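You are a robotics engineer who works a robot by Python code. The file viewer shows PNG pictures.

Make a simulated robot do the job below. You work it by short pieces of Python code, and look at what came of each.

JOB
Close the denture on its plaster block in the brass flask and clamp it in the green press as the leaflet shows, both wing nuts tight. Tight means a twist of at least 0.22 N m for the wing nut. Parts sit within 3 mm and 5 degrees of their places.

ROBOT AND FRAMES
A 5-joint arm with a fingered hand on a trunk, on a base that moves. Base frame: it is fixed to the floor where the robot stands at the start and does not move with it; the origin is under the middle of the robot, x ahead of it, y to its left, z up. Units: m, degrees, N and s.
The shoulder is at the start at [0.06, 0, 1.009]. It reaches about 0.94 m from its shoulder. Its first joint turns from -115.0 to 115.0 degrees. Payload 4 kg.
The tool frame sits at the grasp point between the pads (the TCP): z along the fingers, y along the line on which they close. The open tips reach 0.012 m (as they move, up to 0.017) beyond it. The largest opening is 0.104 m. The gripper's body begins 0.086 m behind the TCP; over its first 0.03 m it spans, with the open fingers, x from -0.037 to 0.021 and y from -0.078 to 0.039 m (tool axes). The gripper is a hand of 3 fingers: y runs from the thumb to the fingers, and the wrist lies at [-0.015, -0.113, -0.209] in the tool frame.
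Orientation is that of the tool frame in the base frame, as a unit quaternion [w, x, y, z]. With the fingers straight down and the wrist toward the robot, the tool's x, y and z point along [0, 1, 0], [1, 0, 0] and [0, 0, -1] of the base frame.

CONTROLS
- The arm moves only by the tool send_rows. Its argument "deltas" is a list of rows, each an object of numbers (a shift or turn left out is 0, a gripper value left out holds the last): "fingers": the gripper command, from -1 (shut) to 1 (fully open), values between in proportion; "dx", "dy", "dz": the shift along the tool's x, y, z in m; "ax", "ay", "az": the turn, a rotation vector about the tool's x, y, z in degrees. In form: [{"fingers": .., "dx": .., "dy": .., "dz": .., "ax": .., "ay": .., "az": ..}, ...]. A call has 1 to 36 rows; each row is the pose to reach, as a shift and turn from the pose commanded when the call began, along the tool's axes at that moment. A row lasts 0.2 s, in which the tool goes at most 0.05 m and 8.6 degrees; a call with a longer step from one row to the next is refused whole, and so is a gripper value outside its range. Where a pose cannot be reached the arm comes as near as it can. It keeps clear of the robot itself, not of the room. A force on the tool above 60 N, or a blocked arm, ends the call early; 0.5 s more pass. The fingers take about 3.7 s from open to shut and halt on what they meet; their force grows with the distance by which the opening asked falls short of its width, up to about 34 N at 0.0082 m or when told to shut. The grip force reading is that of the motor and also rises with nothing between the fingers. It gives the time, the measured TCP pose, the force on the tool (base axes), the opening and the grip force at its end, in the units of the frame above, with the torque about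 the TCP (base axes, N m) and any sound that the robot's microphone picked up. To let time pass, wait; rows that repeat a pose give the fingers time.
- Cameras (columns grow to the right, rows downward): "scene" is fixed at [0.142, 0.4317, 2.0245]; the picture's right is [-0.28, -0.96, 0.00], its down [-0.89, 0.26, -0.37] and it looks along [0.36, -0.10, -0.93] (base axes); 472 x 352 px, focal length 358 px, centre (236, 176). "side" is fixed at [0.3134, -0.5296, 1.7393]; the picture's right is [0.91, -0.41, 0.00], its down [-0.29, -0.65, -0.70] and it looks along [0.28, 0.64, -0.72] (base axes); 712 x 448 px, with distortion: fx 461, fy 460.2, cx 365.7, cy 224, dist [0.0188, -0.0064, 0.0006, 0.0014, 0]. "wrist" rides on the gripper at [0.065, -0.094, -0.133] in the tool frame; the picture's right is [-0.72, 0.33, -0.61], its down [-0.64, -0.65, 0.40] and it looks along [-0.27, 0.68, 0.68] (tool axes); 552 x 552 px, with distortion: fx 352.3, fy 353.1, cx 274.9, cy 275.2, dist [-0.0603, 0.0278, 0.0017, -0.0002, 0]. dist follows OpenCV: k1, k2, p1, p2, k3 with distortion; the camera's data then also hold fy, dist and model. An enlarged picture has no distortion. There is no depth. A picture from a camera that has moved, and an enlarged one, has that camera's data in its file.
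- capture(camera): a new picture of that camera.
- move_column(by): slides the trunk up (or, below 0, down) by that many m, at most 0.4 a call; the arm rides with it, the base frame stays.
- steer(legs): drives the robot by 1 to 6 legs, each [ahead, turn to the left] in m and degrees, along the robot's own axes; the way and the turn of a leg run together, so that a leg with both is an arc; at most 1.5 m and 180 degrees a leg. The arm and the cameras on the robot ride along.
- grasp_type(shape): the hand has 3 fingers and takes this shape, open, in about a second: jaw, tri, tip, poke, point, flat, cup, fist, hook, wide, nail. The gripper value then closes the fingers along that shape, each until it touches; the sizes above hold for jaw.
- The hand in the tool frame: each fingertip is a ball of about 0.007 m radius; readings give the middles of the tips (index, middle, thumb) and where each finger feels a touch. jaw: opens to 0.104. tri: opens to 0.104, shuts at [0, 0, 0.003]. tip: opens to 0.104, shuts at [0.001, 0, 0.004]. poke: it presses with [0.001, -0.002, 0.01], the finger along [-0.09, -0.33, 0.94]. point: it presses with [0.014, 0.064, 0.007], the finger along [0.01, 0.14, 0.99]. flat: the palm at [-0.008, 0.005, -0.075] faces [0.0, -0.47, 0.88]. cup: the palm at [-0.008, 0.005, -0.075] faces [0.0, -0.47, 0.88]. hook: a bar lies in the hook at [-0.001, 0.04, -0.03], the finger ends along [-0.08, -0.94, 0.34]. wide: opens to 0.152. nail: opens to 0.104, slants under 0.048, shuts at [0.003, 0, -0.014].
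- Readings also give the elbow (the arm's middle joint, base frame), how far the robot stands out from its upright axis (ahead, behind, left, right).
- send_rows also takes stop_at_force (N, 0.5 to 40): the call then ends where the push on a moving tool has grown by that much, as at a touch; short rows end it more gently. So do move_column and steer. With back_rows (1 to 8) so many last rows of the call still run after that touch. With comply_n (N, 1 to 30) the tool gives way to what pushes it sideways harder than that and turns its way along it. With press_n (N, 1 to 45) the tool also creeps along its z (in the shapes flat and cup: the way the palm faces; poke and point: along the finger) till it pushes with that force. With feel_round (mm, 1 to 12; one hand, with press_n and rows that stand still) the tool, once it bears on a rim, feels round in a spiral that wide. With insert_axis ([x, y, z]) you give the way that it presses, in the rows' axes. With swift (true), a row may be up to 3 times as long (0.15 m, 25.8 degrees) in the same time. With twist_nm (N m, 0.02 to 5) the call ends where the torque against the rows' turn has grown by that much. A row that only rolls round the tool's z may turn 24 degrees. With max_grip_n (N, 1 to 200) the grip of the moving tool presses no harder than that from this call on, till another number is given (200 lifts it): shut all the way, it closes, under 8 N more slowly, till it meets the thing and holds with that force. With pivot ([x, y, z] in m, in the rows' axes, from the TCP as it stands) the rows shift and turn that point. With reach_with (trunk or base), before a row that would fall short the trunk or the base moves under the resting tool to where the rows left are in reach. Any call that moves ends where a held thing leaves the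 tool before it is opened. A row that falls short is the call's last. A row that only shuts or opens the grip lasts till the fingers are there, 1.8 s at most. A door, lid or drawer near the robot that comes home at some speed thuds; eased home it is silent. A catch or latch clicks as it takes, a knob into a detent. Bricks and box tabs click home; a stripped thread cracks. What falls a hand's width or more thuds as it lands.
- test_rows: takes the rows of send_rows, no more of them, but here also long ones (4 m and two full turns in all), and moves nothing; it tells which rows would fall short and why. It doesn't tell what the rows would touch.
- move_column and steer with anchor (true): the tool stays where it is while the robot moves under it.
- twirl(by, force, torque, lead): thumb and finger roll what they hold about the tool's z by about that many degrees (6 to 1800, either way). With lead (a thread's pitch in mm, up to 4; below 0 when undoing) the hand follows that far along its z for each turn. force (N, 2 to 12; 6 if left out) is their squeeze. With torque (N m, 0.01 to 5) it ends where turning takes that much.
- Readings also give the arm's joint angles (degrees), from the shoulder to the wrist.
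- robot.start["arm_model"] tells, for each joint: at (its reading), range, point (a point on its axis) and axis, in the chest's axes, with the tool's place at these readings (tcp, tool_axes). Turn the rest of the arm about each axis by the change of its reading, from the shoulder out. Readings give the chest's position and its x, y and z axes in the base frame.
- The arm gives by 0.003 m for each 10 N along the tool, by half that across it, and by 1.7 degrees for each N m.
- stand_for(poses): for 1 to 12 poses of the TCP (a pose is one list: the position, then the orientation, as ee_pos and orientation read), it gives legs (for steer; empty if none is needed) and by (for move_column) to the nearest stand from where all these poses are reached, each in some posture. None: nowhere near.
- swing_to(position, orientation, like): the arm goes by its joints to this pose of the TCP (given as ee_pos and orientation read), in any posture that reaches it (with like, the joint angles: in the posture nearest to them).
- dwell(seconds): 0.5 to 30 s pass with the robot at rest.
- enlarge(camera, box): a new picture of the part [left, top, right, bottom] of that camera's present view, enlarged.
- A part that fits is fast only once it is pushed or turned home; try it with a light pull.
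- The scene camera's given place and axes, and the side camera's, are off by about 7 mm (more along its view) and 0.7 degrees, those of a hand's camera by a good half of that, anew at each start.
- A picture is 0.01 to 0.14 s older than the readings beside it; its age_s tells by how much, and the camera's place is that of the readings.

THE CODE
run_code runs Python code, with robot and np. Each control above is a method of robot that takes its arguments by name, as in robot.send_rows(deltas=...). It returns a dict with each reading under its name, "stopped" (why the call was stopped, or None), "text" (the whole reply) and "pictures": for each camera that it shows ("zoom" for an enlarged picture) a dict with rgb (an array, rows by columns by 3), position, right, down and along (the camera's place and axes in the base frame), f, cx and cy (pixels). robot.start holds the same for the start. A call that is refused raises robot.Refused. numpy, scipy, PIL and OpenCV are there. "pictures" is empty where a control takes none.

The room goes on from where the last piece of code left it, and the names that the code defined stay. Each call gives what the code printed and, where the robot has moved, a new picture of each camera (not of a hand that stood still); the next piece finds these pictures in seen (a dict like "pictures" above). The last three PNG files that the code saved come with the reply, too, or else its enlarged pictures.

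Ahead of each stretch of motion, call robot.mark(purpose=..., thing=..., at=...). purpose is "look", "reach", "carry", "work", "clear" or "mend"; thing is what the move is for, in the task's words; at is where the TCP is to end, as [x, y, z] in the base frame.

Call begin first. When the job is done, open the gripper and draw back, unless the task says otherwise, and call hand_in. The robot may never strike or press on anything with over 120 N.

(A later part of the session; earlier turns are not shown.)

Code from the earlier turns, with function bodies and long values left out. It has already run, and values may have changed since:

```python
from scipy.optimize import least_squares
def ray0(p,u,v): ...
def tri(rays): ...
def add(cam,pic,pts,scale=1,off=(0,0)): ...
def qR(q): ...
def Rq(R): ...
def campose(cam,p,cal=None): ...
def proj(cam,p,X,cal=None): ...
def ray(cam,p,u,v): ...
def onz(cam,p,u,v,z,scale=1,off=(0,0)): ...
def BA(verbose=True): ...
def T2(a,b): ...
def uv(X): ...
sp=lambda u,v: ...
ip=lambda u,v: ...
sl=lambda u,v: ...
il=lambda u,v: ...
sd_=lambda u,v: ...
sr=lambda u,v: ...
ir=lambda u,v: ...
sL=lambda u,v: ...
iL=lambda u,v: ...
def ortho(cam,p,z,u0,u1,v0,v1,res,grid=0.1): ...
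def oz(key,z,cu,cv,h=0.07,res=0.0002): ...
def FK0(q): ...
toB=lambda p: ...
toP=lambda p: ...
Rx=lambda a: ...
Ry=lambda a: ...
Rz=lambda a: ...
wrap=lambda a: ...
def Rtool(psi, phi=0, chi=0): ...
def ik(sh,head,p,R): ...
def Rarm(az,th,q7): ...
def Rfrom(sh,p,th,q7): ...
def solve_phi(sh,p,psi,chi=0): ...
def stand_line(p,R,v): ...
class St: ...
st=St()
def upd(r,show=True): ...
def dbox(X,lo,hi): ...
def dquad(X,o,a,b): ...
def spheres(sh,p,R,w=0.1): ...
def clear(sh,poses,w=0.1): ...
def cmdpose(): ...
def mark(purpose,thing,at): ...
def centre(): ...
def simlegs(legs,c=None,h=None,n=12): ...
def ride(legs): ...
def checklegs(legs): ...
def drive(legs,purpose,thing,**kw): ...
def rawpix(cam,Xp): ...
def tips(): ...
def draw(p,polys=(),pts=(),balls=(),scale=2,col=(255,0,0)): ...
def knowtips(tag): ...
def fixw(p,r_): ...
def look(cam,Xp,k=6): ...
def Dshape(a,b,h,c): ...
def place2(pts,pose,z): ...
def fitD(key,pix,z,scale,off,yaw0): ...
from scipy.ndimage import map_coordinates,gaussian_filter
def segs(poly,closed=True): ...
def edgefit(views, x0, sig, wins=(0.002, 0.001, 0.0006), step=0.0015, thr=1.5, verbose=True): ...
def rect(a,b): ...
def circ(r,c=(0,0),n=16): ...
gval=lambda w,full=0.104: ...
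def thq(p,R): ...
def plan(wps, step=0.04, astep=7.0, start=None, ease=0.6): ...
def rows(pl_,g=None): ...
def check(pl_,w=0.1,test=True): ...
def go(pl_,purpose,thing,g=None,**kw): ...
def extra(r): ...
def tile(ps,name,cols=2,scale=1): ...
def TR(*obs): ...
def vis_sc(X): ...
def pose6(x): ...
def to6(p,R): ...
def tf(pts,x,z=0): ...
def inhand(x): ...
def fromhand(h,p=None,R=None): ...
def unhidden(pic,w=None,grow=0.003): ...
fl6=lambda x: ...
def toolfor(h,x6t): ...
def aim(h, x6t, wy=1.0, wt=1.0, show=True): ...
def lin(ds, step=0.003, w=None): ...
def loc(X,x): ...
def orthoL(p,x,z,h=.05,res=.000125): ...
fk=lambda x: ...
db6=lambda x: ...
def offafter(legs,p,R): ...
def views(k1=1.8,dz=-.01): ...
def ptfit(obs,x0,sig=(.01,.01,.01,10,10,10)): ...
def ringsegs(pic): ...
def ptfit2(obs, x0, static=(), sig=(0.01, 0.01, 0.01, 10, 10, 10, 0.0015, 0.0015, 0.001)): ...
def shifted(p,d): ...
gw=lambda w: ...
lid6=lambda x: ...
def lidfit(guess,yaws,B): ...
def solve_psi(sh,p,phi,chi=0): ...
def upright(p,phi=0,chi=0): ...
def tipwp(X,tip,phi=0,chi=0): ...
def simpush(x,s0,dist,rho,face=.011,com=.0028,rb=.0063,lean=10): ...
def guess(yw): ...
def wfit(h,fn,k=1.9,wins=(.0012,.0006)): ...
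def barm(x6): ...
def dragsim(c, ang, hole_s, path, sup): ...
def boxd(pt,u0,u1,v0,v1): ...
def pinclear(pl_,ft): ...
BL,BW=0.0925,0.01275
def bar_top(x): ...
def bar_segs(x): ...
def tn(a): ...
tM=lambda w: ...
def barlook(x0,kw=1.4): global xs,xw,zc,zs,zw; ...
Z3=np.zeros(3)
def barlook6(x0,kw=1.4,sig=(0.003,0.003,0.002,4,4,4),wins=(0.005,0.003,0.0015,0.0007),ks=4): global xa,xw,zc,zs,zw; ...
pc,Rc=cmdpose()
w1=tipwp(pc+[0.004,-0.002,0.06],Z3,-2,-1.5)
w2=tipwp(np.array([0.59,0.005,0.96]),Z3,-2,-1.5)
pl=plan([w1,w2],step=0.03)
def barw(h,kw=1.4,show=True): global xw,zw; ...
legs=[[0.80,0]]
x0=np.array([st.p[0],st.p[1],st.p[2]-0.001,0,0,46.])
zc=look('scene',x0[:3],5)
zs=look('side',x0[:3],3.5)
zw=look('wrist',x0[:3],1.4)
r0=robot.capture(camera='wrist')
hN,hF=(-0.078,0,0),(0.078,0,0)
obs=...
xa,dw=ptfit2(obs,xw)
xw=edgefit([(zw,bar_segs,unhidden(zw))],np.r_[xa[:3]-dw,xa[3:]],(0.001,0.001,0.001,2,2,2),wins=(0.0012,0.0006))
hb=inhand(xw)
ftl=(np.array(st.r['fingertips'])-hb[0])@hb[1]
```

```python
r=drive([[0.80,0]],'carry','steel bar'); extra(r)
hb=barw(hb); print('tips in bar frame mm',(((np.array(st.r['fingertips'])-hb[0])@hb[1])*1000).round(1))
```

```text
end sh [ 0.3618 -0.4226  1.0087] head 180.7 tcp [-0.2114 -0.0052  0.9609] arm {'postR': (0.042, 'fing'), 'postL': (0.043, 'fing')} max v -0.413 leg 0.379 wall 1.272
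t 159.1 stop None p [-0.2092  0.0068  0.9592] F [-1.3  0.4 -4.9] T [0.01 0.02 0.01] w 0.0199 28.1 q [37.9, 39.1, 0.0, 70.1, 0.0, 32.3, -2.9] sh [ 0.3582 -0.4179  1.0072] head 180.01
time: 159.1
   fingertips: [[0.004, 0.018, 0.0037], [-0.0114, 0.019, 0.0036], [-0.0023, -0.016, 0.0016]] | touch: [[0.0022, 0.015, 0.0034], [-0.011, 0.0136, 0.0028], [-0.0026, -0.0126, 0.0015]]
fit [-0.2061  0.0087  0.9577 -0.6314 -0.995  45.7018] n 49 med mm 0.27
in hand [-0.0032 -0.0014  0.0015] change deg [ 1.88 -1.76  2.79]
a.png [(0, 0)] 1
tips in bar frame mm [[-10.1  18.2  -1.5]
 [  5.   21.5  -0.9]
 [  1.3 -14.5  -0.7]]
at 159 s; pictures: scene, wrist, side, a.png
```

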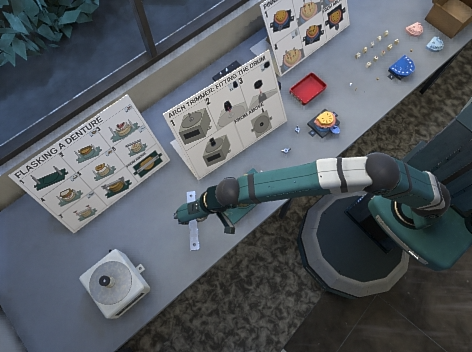

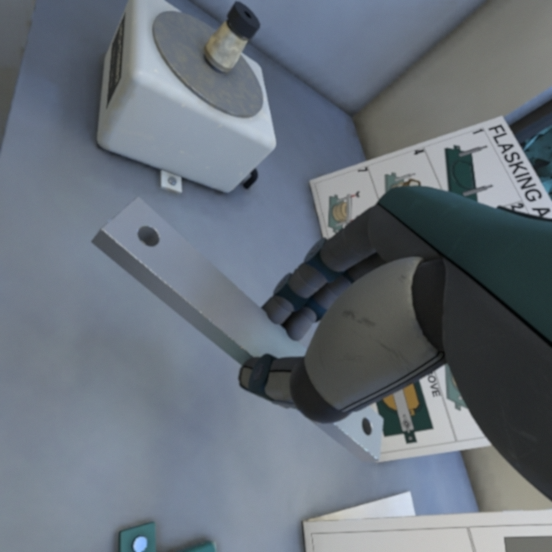

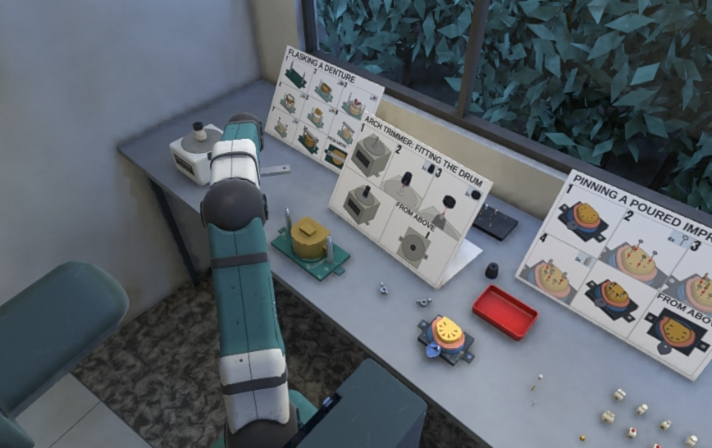

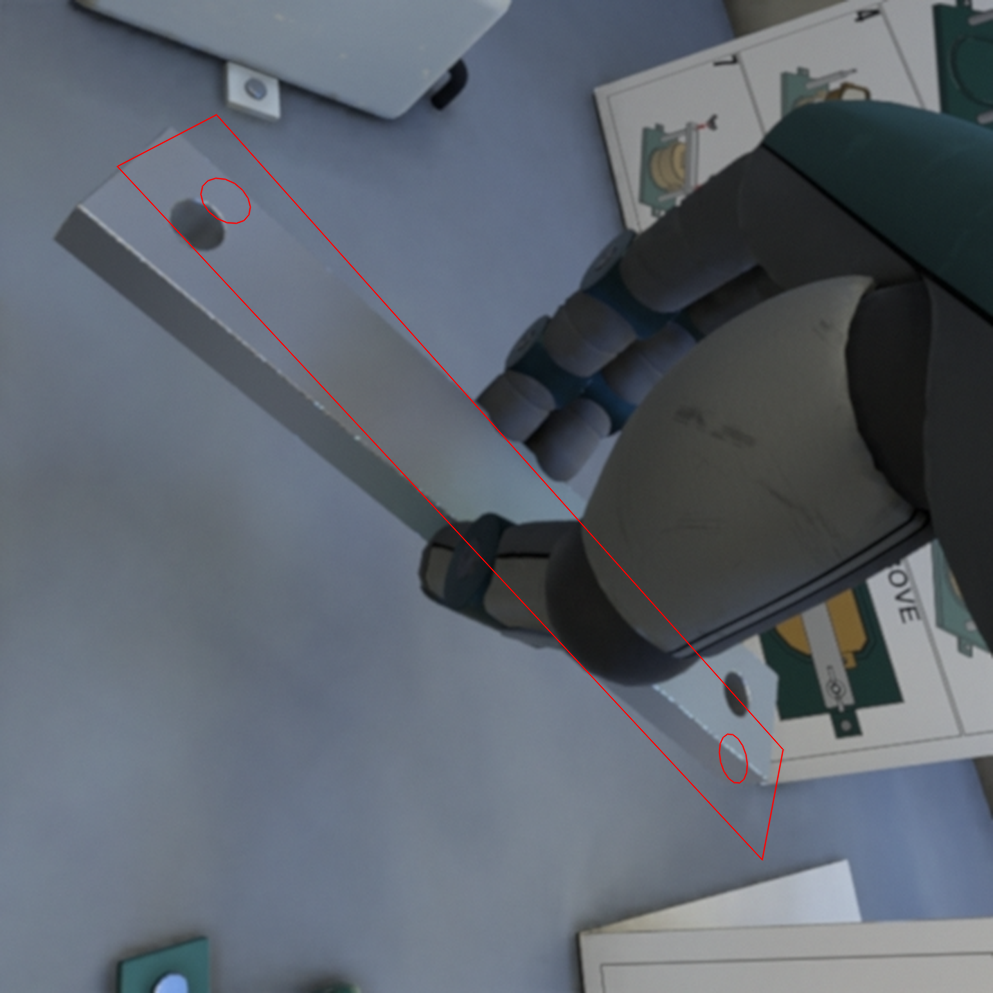

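```python
def findholes(z,guess,rad=45):
    g=gaussian_filter(z['rgb'].astype(float).mean(2),1.0); out=[]
    for (u,v),s in guess:
        dog=gaussian_filter(g,s*1.8)-gaussian_filter(g,s)
        u0,v0=int(u),int(v); sub=dog[max(v0-rad,0):v0+rad,max(u0-rad,0):u0+rad]
        j=np.unravel_index(sub.argmax(),sub.shape); out.append((j[1]+max(u0-rad,0),j[0]+max(v0-rad,0)))
    return out
ims=[]
for i in range(4):
    z=robot.enlarge(camera='wrist',box=[70,170,210,310])['pictures']['zoom']; ims.append(z['rgb'])
    if i<3:
        r=upd(robot.dwell(seconds=0.5)); extra(r)
tile(ims,'a.png',2)
```

```text
t 159.6 stop None p [-0.2082  0.0064  0.9605] F [ 0.1  0.6 -3.8] T [-0.01  0.04  0.01] w 0.0199 28.3 q [37.9, 39.1, 0.0, 70.2, 0.0, 32.3, -2.8] sh [ 0.3589 -0.4179  1.0093] head 180.02
   mean force: [-0.15, 0.03, -4.33] | fingertips: [[0.0033, 0.0169, 0.004], [-0.0114, 0.019, 0.0036], [-0.0023, -0.016, 0.0016]] | touch: [[0.0031, 0.0141, 0.0034], [-0.0116, 0.0144, 0.0025], [-0.0023, -0.0115, 0.0019]]
t 160.1 stop None p [-0.2082  0.0064  0.9604] F [-0.5  0.6 -3.9] T [-0.04 -0.    0.03] w 0.0199 28.1 q [37.9, 39.1, 0.0, 70.2, 0.0, 32.3, -2.8] sh [ 0.3589 -0.4179  1.0092] head 180.02
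   mean force: [-0.02, 0.24, -4.42] | fingertips: [[0.0033, 0.0169, 0.004], [-0.0114, 0.019, 0.0036], [-0.0023, -0.016, 0.0016]] | touch: [[0.0035, 0.014, 0.0043], [-0.0113, 0.0146, 0.0027], [-0.0021, -0.0117, 0.0024]]
t 160.6 stop None p [-0.2082  0.0065  0.9604] F [ 0.4  0.2 -4.8] T [-0.01  0.03  0.01] w 0.0189 27.8 q [37.9, 39.1, 0.0, 70.2, 0.0, 32.3, -2.8] sh [ 0.359  -0.4178  1.0092] head 180.02
   mean force: [0.29, -0.05, -4.22] | fingertips: [[0.0086, 0.0154, 0.0041], [-0.0108, 0.0198, 0.0034], [-0.0023, -0.016, 0.0016]] | touch: [[0.0094, 0.0119, 0.0039], [-0.0118, 0.0162, 0.004], [-0.0016, -0.0122, 0.0027]]
a.png [(0, 0), (552, 0), (0, 552), (552, 552)] 1
at 161 s; pictures: scene, wrist, side, a.png
```

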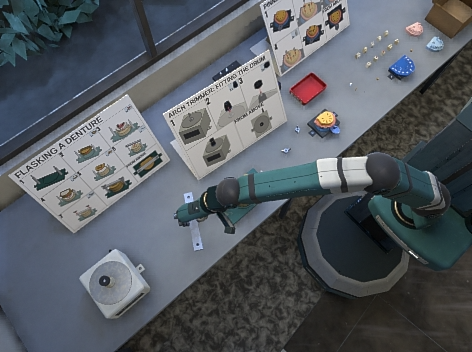

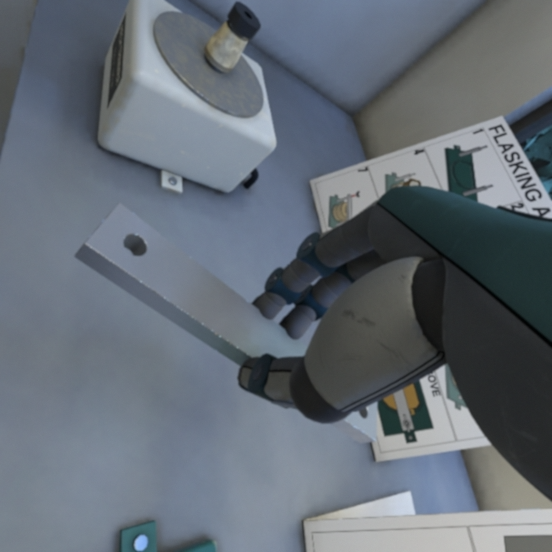

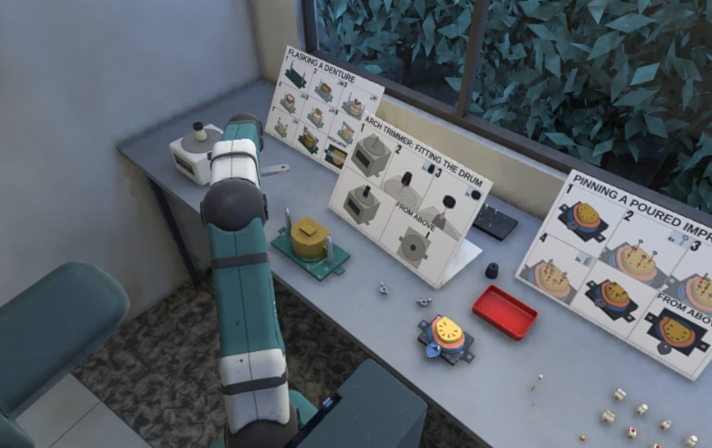

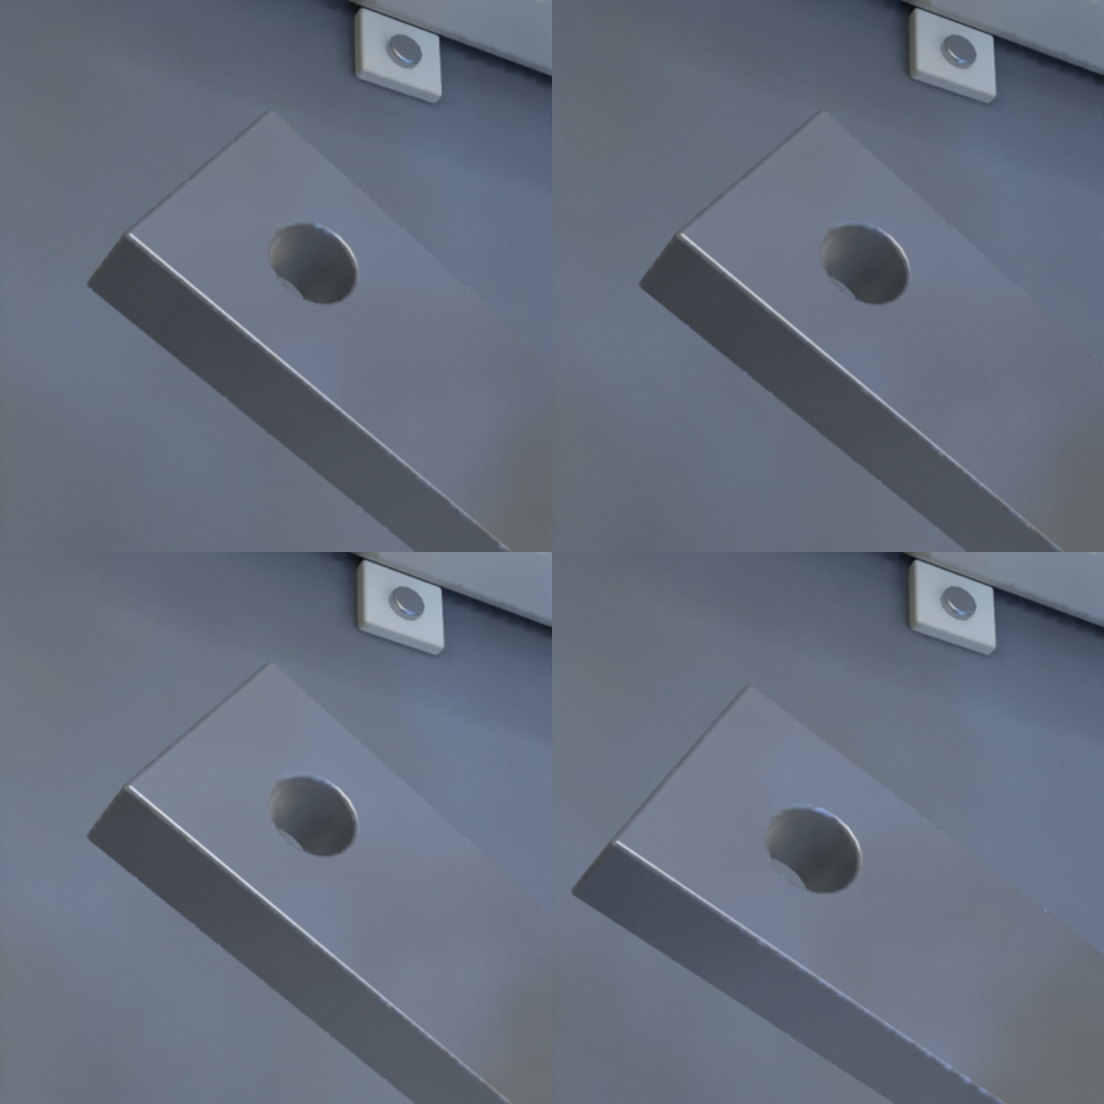

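```python
BT=0.012
def bar_wsegs(x):
    e=tf(np.array([[-BL,-BW],[BL,-BW]]),x,-BT)
    return bar_segs(x)+[(e[0],e[1])]
def barfit_w(h,z=None,kw=1.4):
    x0=np.array(fromhand(h)); z=z or look('wrist',x0[:3],kw)
    hs=tf(np.array([hN,hF]),x0); px=proj('wrist',z,toB(hs))
    o=campose('wrist',z)[0]; rad=[z['f']*0.0035/np.linalg.norm(toB(X)-o) for X in hs]
    g=z['rgb'].astype(float).mean(2); best=None
    g1=[gaussian_filter(g,s*0.5) for s in rad]
    for dy in np.arange(-16,16.1,0.5):
      for tl in np.arange(-4,4.1,1):
       for dx in (-0.003,-0.0015,0,0.0015,0.003):
        p_,R_=pose6(x0); R2=R_@Rz(dy)@Ry(tl); p2=p_+R_[:,0]*dx
        sc=0
        for k,hh in enumerate((hN,hF)):
            ring=np.array([hh]*9,float); an=np.arange(8)*np.pi/4; ring[1:,0]+=0.008*np.cos(an); ring[1:,1]+=0.008*np.sin(an)
            q=proj('wrist',z,toB(p2+ring@R2.T)); val=map_coordinates(g1[k],[q[:,1],q[:,0]],order=1,mode='nearest')
            sc+=np.percentile(val[1:],30)-val[0]
        if best is None or sc>best[0]: best=(sc,p2,R2)
    # back to x6
    s=least_squares(lambda a:(pose6(np.r_[best[1],a])[1]-best[2]).ravel(),x0[3:]); x1=np.r_[best[1],s.x]
    x=edgefit([(z,bar_wsegs,unhidden(z,grow=0.0))],x1,(0.002,0.002,0.002,3,3,3),wins=(0.002,0.0012,0.0006),thr=0.8)
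    return x,z
def barw(h,kw=1.4,show=True):
    global zw,xw
    xw,zw=barfit_w(h,kw=kw); h2=inhand(xw)
    print('in hand',h2[0].round(4),'yaw',np.degrees(np.arcsin(h2[1][1,0])).round(1),'tilt',np.degrees(np.arcsin(h2[1][2,:2])).round(1),'tips in bar mm',(((np.array(st.r['fingertips'])-h2[0])@h2[1])*1000).round(1).tolist())
    if show: tile([draw(zw,polys=bar_top(xw)+[tf(np.array([[-BL,-BW],[BL,-BW]]),xw,-BT)],scale=1.8)],'a.png',1)
    return h2
hb=(np.array([-0.001,0,0.0005]),np.array([[-0.9937,0.1056,-0.0381],[0.1051,0.9943,0.0158],[0.0396,0.0117,-0.9991]]))
hb=barw(hb)
```

```text
fit [-0.2081  0.0087  0.9584 -3.3808  1.3394 62.4643] n 204 med mm 0.05
in hand [-0.0017  0.0012  0.0021] yaw 7.9 tilt [5.7 1.4] tips in bar mm [[-8.0, 15.5, -2.5], [11.6, 17.2, 0.3], [-1.9, -17.1, -0.1]]
a.png [(0, 0)] 1
at 161 s; pictures: a.png
```

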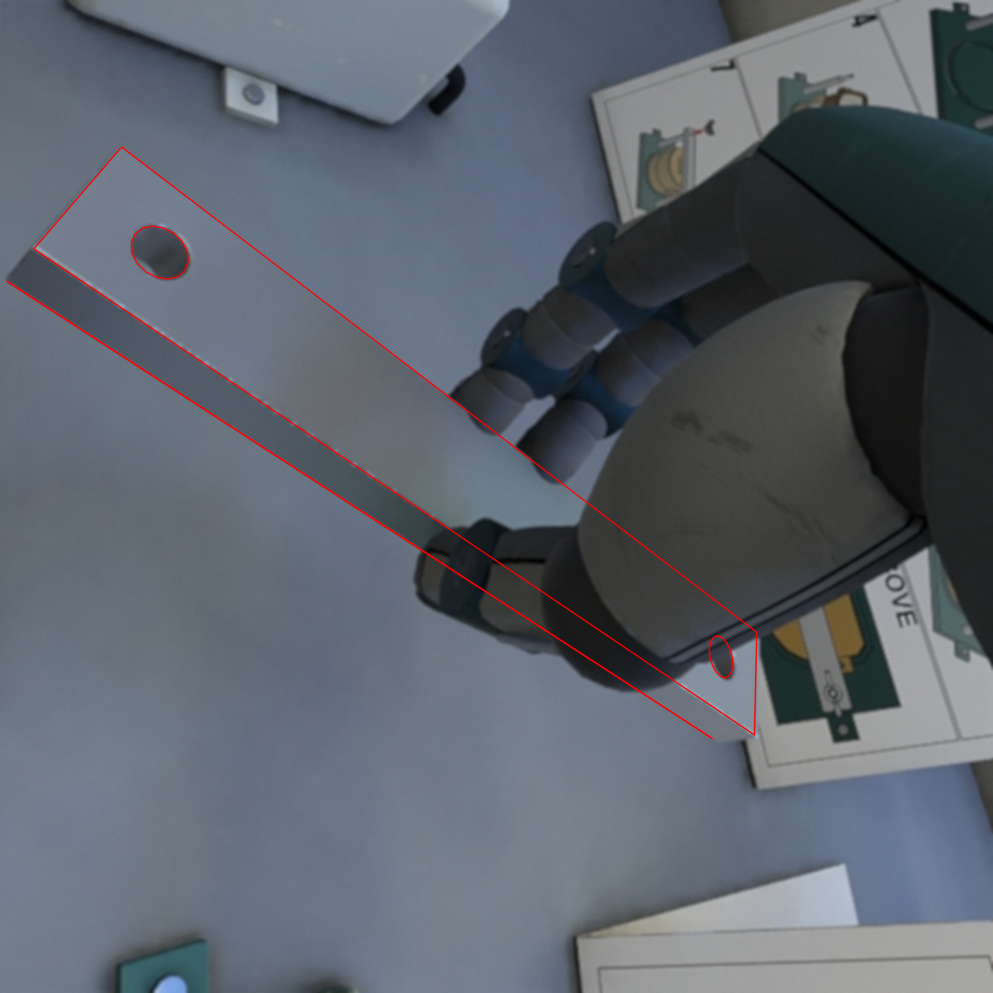

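```python
pc,Rc=cmdpose()
wa=tipwp(np.array([pc[0]+0.004,pc[1]+0.004,0.828]),Z3,-1,-1.5); wb=tipwp(np.array([pc[0]+0.004,pc[1]+0.004,0.8148]),Z3,-1,-1.5)
wa=tipwp(wa[0],Z3,-2,-1.5); wb=tipwp(wb[0],Z3,-2,-1.5)
p1=plan([wa],step=0.036); p2=plan([wb],step=0.0046,start=p1[1][-1],ease=1)
pl=(p1[0],p1[1]+p2[1]); check(pl,0.025)
r=go(pl,'mend','steel bar')
hb=barw(hb); print(xw)
```

```text
8 rows ok True qmin [38. 40. 72. 15. -3.] qmax [38. 49. 77. 30. -3.] {'postL': (0.035, 'wrist')}
every row is in reach
t 162.7 stop None p [-0.2045  0.0108  0.8143] F [-0.6 -0.2 -3.9] T [ 0.08 -0.02 -0.01] w 0.0193 28.0 q [38.3, 49.4, 0.0, 77.0, 0.0, 15.2, -3.3] sh [ 0.359  -0.4172  1.0089] head 180.02
   fingertips: [[0.0086, 0.0154, 0.0041], [-0.0113, 0.0187, 0.0036], [0.0005, -0.0168, 0.0033]] | touch: [[0.0094, 0.0116, 0.0047], [-0.0119, 0.0141, 0.0029], [0.0011, -0.013, 0.0033]] | joints allow a turn about the tool's z of: [0.0, 0.0]
fit [-0.2043  0.0111  0.8131 -0.2225  0.2131 59.9536] n 209 med mm 0.06
in hand [-0.0003 -0.      0.0012] yaw 5.6 tilt [2.5 1. ] tips in bar mm [[-7.2, 16.3, -2.9], [12.9, 17.6, -1.5], [-2.3, -16.6, -2.5]]
a.png [(0, 0)] 1
[-0.2043  0.0111  0.8131 -0.2225  0.2131 59.9536]
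at 163 s; pictures: scene, wrist, side, a.png
```

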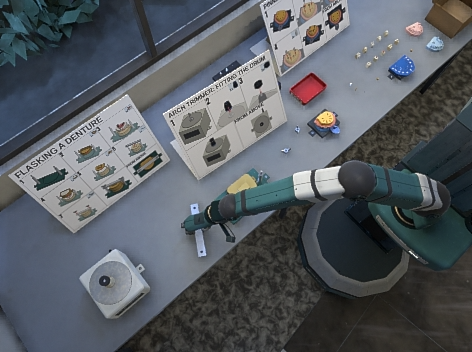

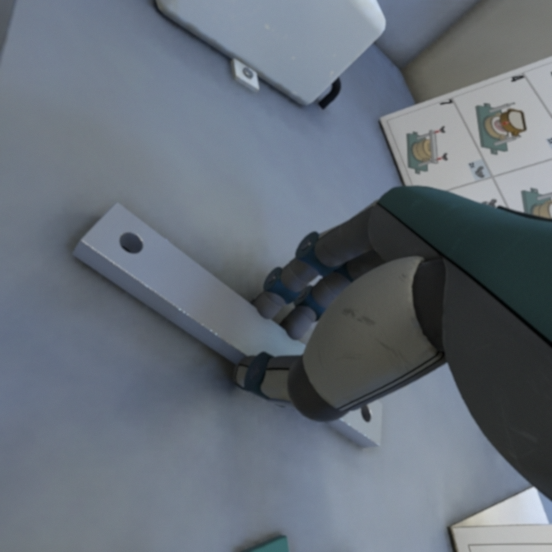

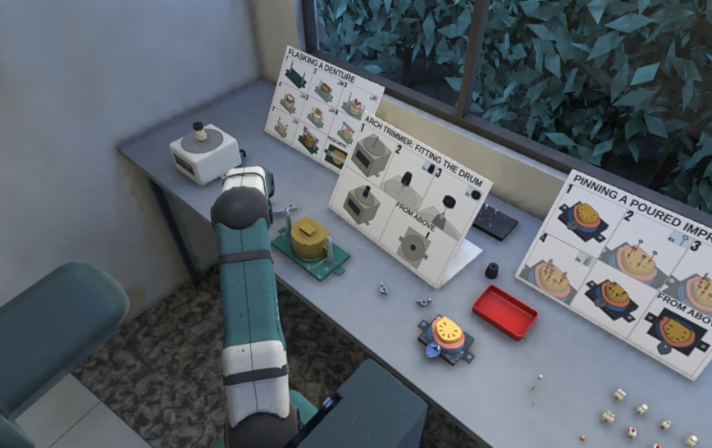

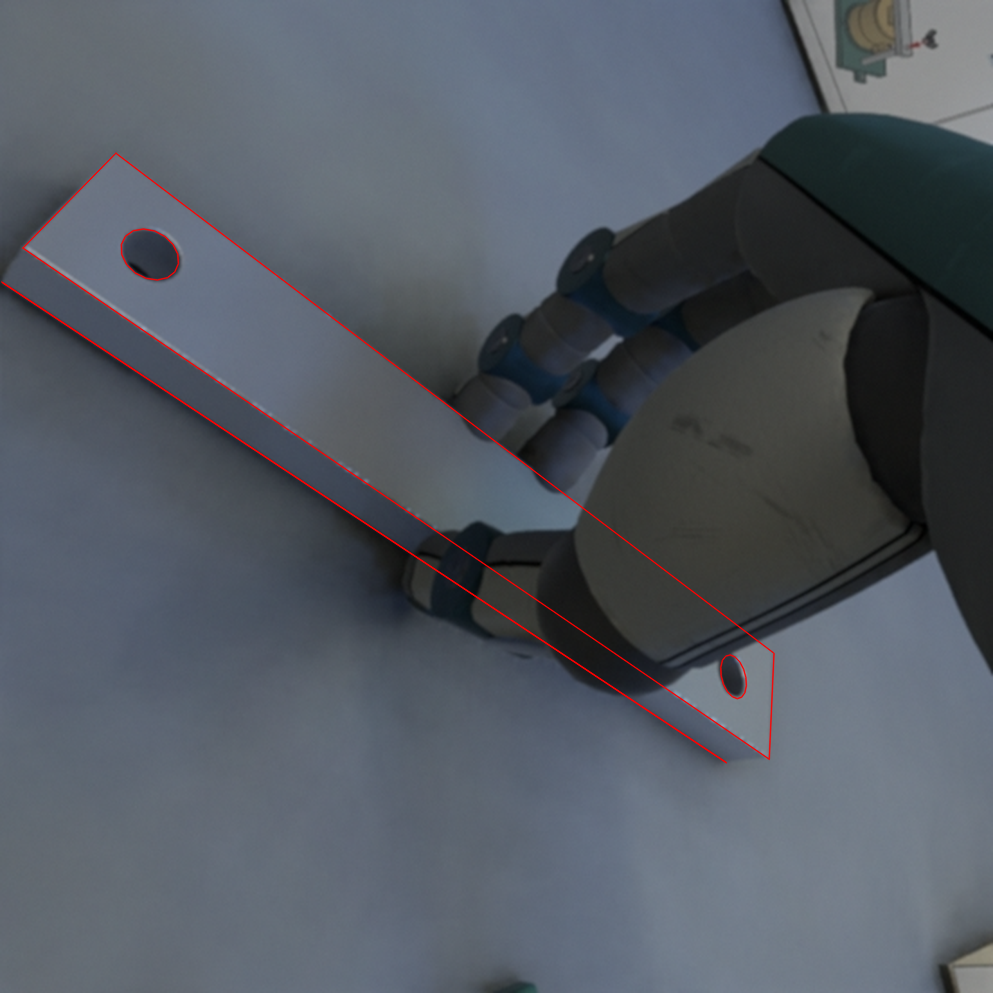

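```python
mark('mend','steel bar',st.p)
r=upd(robot.send_rows(deltas=[{'fingers':-1}]*3,max_grip_n=13)); extra(r)
hb=barw(hb)
```

```text
t 163.7 stop None p [-0.2046  0.0109  0.8141] F [ 0.2  0.9 -4.1] T [-0.02 -0.02  0.  ] w 0.0207 13.4 q [38.3, 49.4, 0.0, 76.9, 0.0, 15.2, -3.3] sh [ 0.3595 -0.4176  1.008 ] head 180.02
   mean force: [0.14, -0.22, -3.87] | fingertips: [[0.0059, 0.0178, 0.0045], [-0.012, 0.0199, 0.0033], [0.0022, -0.0177, 0.0028]] | touch: [[0.0071, 0.0131, 0.004], [-0.0116, 0.0123, 0.0021], [0.0023, -0.0136, 0.0028]] | joints allow a turn about the tool's z of: [0.0, 0.0]
fit [-0.2049  0.0113  0.8121  0.4954  0.2968 52.4136] n 216 med mm 0.05
in hand [-0.0001  0.0004  0.002 ] yaw -1.8 tilt [1.8 0.8] tips in bar mm [[-6.4, 17.2, -2.5], [11.3, 19.8, -0.7], [-1.7, -18.2, -1.1]]
a.png [(0, 0)] 1
at 164 s; pictures: scene, wrist, side, a.png
```

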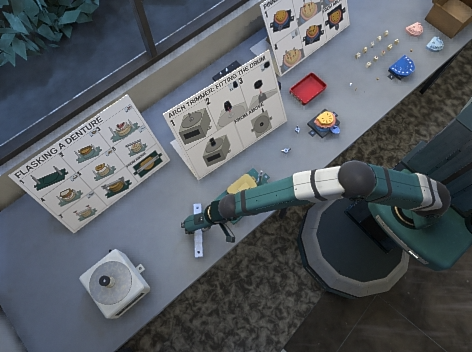

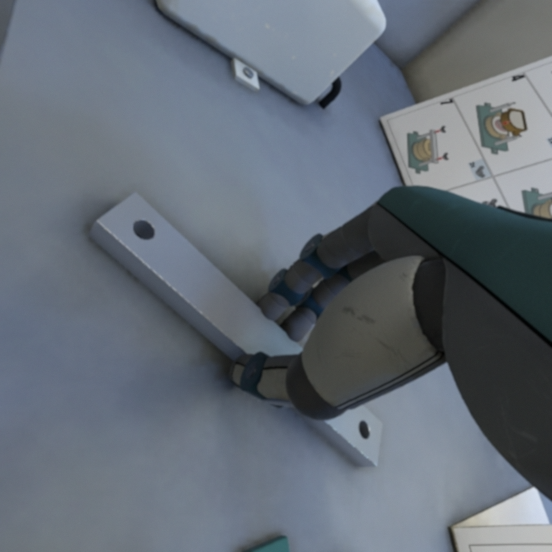

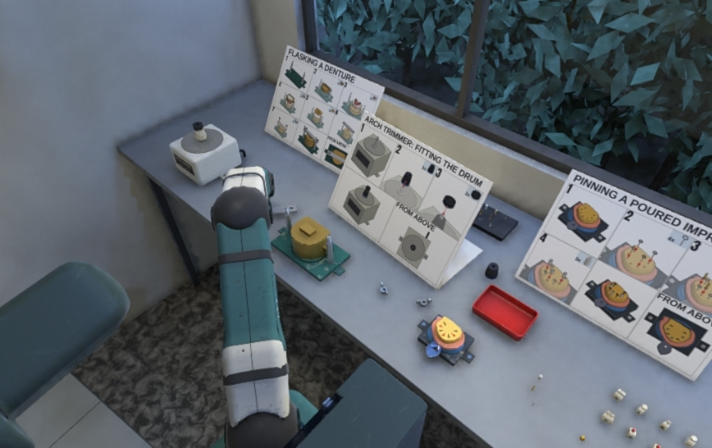

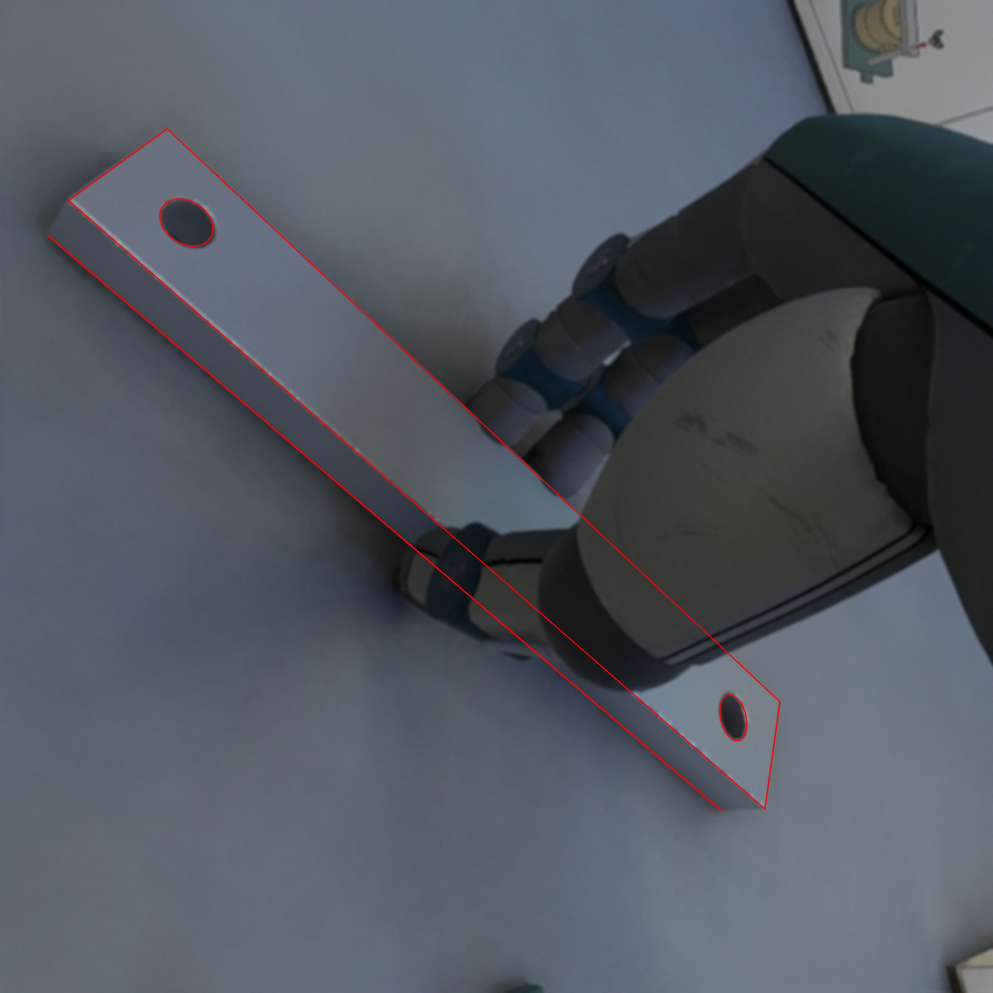

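```python
pc,Rc=cmdpose()
p0=plan([tipwp(pc+[0,0,-0.0006],Z3,-2,-1.5)],step=0.002)
pa=plan([tipwp(pc+Rc@np.array([0.0003,0,0.0012]),Z3,0,0)],step=0.002,astep=2.5,start=p0[1][-1],ease=1); na=len(pa[1])
pl=(p0[0],p0[1]*2+pa[1]+[pa[1][-1]]*6)
g=[gw(0.029)]*(2+na+4)+[-1]*2
r=go(pl,'mend','steel bar',g=g,press_n=4,max_grip_n=13)
hb=barw(hb); print(xw)
```

```text
t 167.2 stop None p [-0.2058  0.0107  0.8147] F [-0.6  1.1 -0.7] T [0.04 0.04 0.02] w 0.0224 12.8 q [38.4, 49.8, 0.0, 75.8, 0.0, 17.2, -0.1] sh [ 0.3583 -0.4169  1.0089] head 180.02
   mean force: [0.18, 0.23, -0.01] | fingertips: [[0.0059, 0.0178, 0.0045], [-0.0114, 0.0193, 0.0041], [-0.0006, -0.0178, 0.003]] | touch: [[0.0055, 0.0135, 0.0038], [-0.0113, 0.014, 0.0038], [-0.0004, -0.0122, 0.0025]] | joints allow a turn about the tool's z of: [0.0, 0.0]
fit [-0.2051  0.0123  0.812   1.1909  0.7876 52.2725] n 207 med mm 0.05
in hand [-0.0017  0.0005  0.0027] yaw 0.6 tilt [-0.4 -1.2] tips in bar mm [[-7.4, 17.3, -2.1], [9.9, 18.7, -1.8], [-1.3, -18.3, 0.1]]
a.png [(0, 0)] 1
[-0.2051  0.0123  0.812   1.1909  0.7876 52.2725]
at 167 s; pictures: scene, wrist, side, a.png
```

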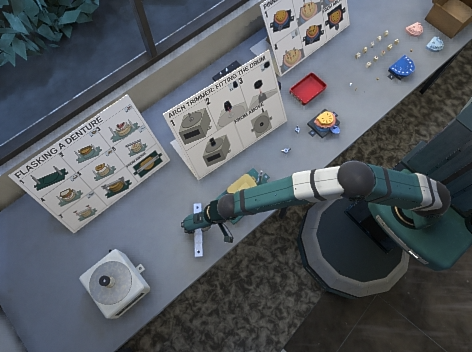

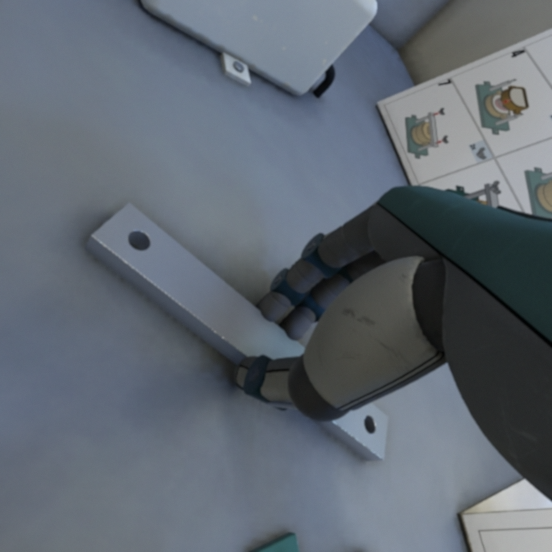

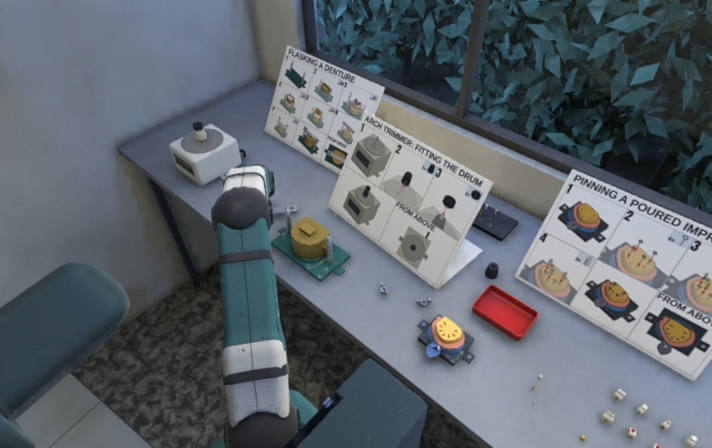

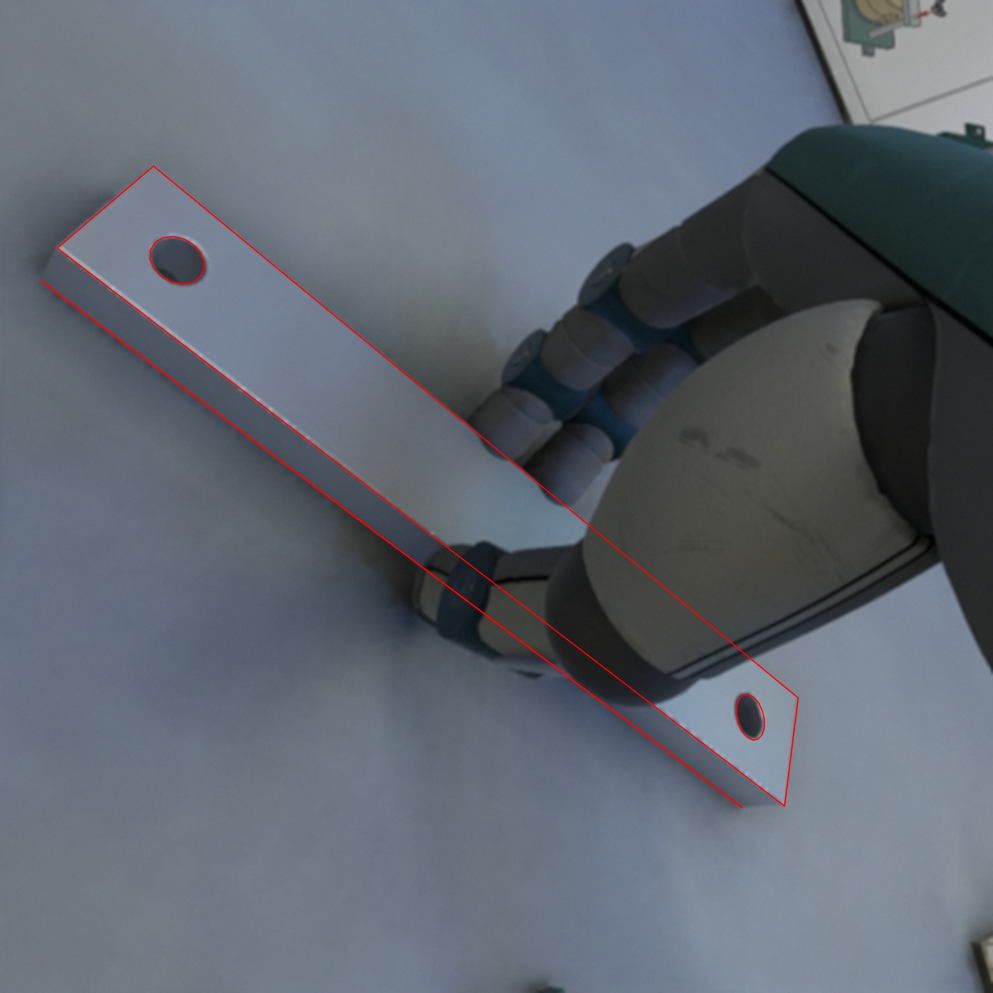

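```python
mark('mend','steel bar',st.p-[0,0,0.0025])
o=gw(0.029)
r=upd(robot.send_rows(deltas=[{'fingers':o}]+[{'fingers':o,'dx':-0.0006,'dz':0.0022}]*4+[{'fingers':-1,'dx':-0.0006,'dz':0.0022}]*2,press_n=5,max_grip_n=13)); extra(r)
hb=barw(hb); print(xw)
```

```text
t 170.0 stop None p [-0.2047  0.0114  0.8113] F [-0.   1.4  4.6] T [-0.01 -0.03  0.03] w 0.0221 13.2 q [38.5, 50.2, 0.0, 75.6, 0.0, 17.0, -0.1] sh [ 0.3591 -0.4177  1.0086] head 180.01
   mean force: [-0.17, 0.08, 4.96] | fingertips: [[0.0064, 0.0172, 0.0041], [-0.0105, 0.0167, 0.0039], [-0.0003, -0.0192, 0.0022]] | touch: [[0.0072, 0.0131, 0.0049], [-0.0109, 0.012, 0.0046], [0.0001, -0.0162, 0.0046]] | joints allow a turn about the tool's z of: [0.0, 0.0]
fit [-0.2033  0.0116  0.8115  1.1205  0.6354 51.9482] n 214 med mm 0.05
in hand [-0.0011 -0.001  -0.0002] yaw 0.4 tilt [-0.5 -1.1] tips in bar mm [[-7.4, 18.1, -4.5], [9.5, 17.5, -4.5], [-0.9, -18.3, -2.0]]
a.png [(0, 0)] 1
[-0.2033  0.0116  0.8115  1.1205  0.6354 51.9482]
at 170 s; pictures: scene, wrist, side, a.png
```

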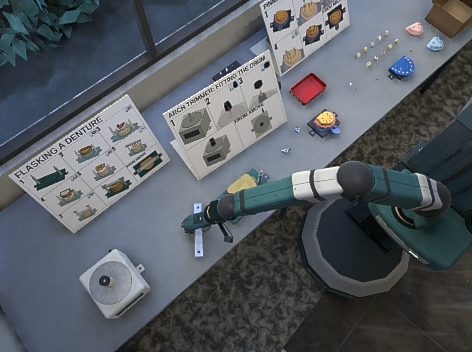

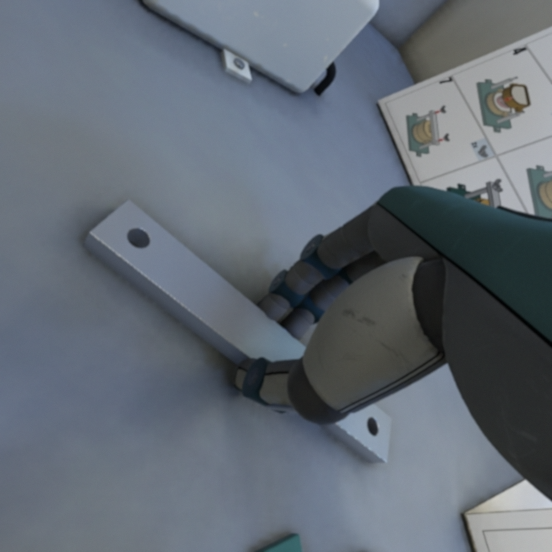

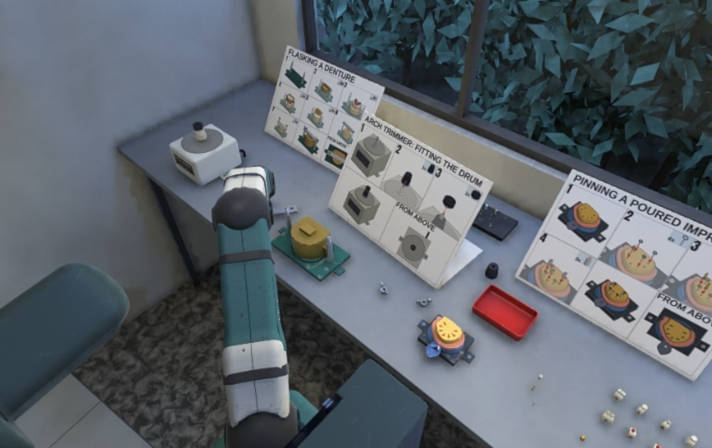

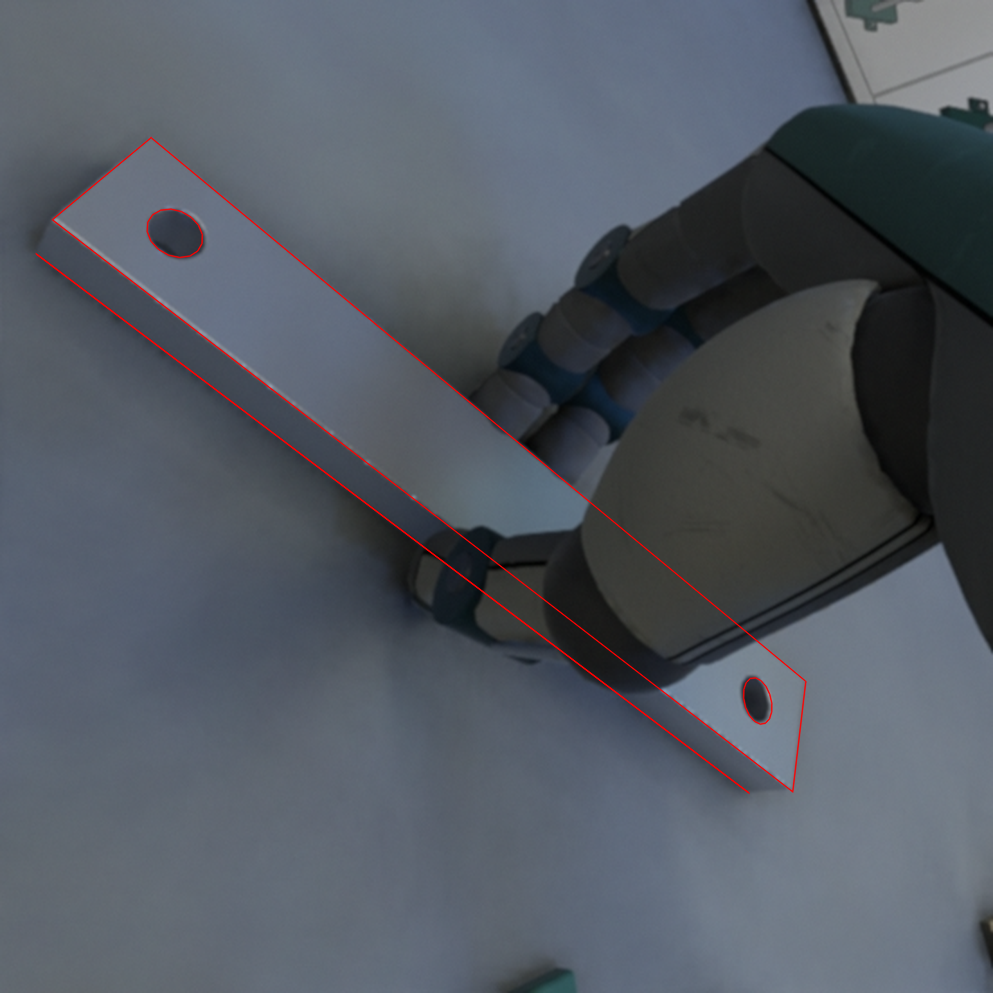

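```python
pc,Rc=cmdpose()
p1=plan([tipwp(pc+[0,0,0.012],Z3,0,0)],step=0.006,ease=1)
p2=plan([tipwp(pc+[0,0,0.10],Z3,0,0),tipwp(np.array([pc[0]+0.012,pc[1]-0.004,0.955]),Z3,0,0)],step=0.028,start=p1[1][-1])
pl=(p1[0],p1[1]+p2[1]); check(pl,0.025)
r=go(pl,'carry','steel bar')
hb=barw(hb); print(xw)
```

```text
9 rows ok True qmin [38. 38. 72. 17. -0.] qmax [39. 50. 76. 32. -0.] {'postL': (0.035, 'wrist')}
every row is in reach
t 172.3 stop None p [-0.1915  0.0077  0.9555] F [-0.3 -0.3 -4.1] T [0.04 0.01 0.01] w 0.0207 13.0 q [38.9, 37.6, 0.0, 73.2, 0.0, 32.1, -0.1] sh [ 0.3593 -0.4171  1.0093] head 180.02
   fingertips: [[0.0059, 0.0158, 0.004], [-0.0105, 0.0167, 0.0039], [-0.0003, -0.0192, 0.0022]] | touch: [[0.0061, 0.0117, 0.0044], [-0.0105, 0.0115, 0.0045], [0.0002, -0.0131, 0.0034]] | joints allow a turn about the tool's z of: [0.0, 0.0]
fit [-0.1901  0.0083  0.9541  0.5806  1.8231 52.0498] n 212 med mm 0.05
in hand [-0.0014 -0.0006  0.0014] yaw 1.0 tilt [ 0.8 -1.6] tips in bar mm [[-6.9, 16.5, -3.1], [9.5, 17.1, -2.8], [-1.4, -18.6, -0.3]]
a.png [(0, 0)] 1
[-0.1901  0.0083  0.9541  0.5806  1.8231 52.0498]
at 172 s; pictures: scene, wrist, side, a.png
```

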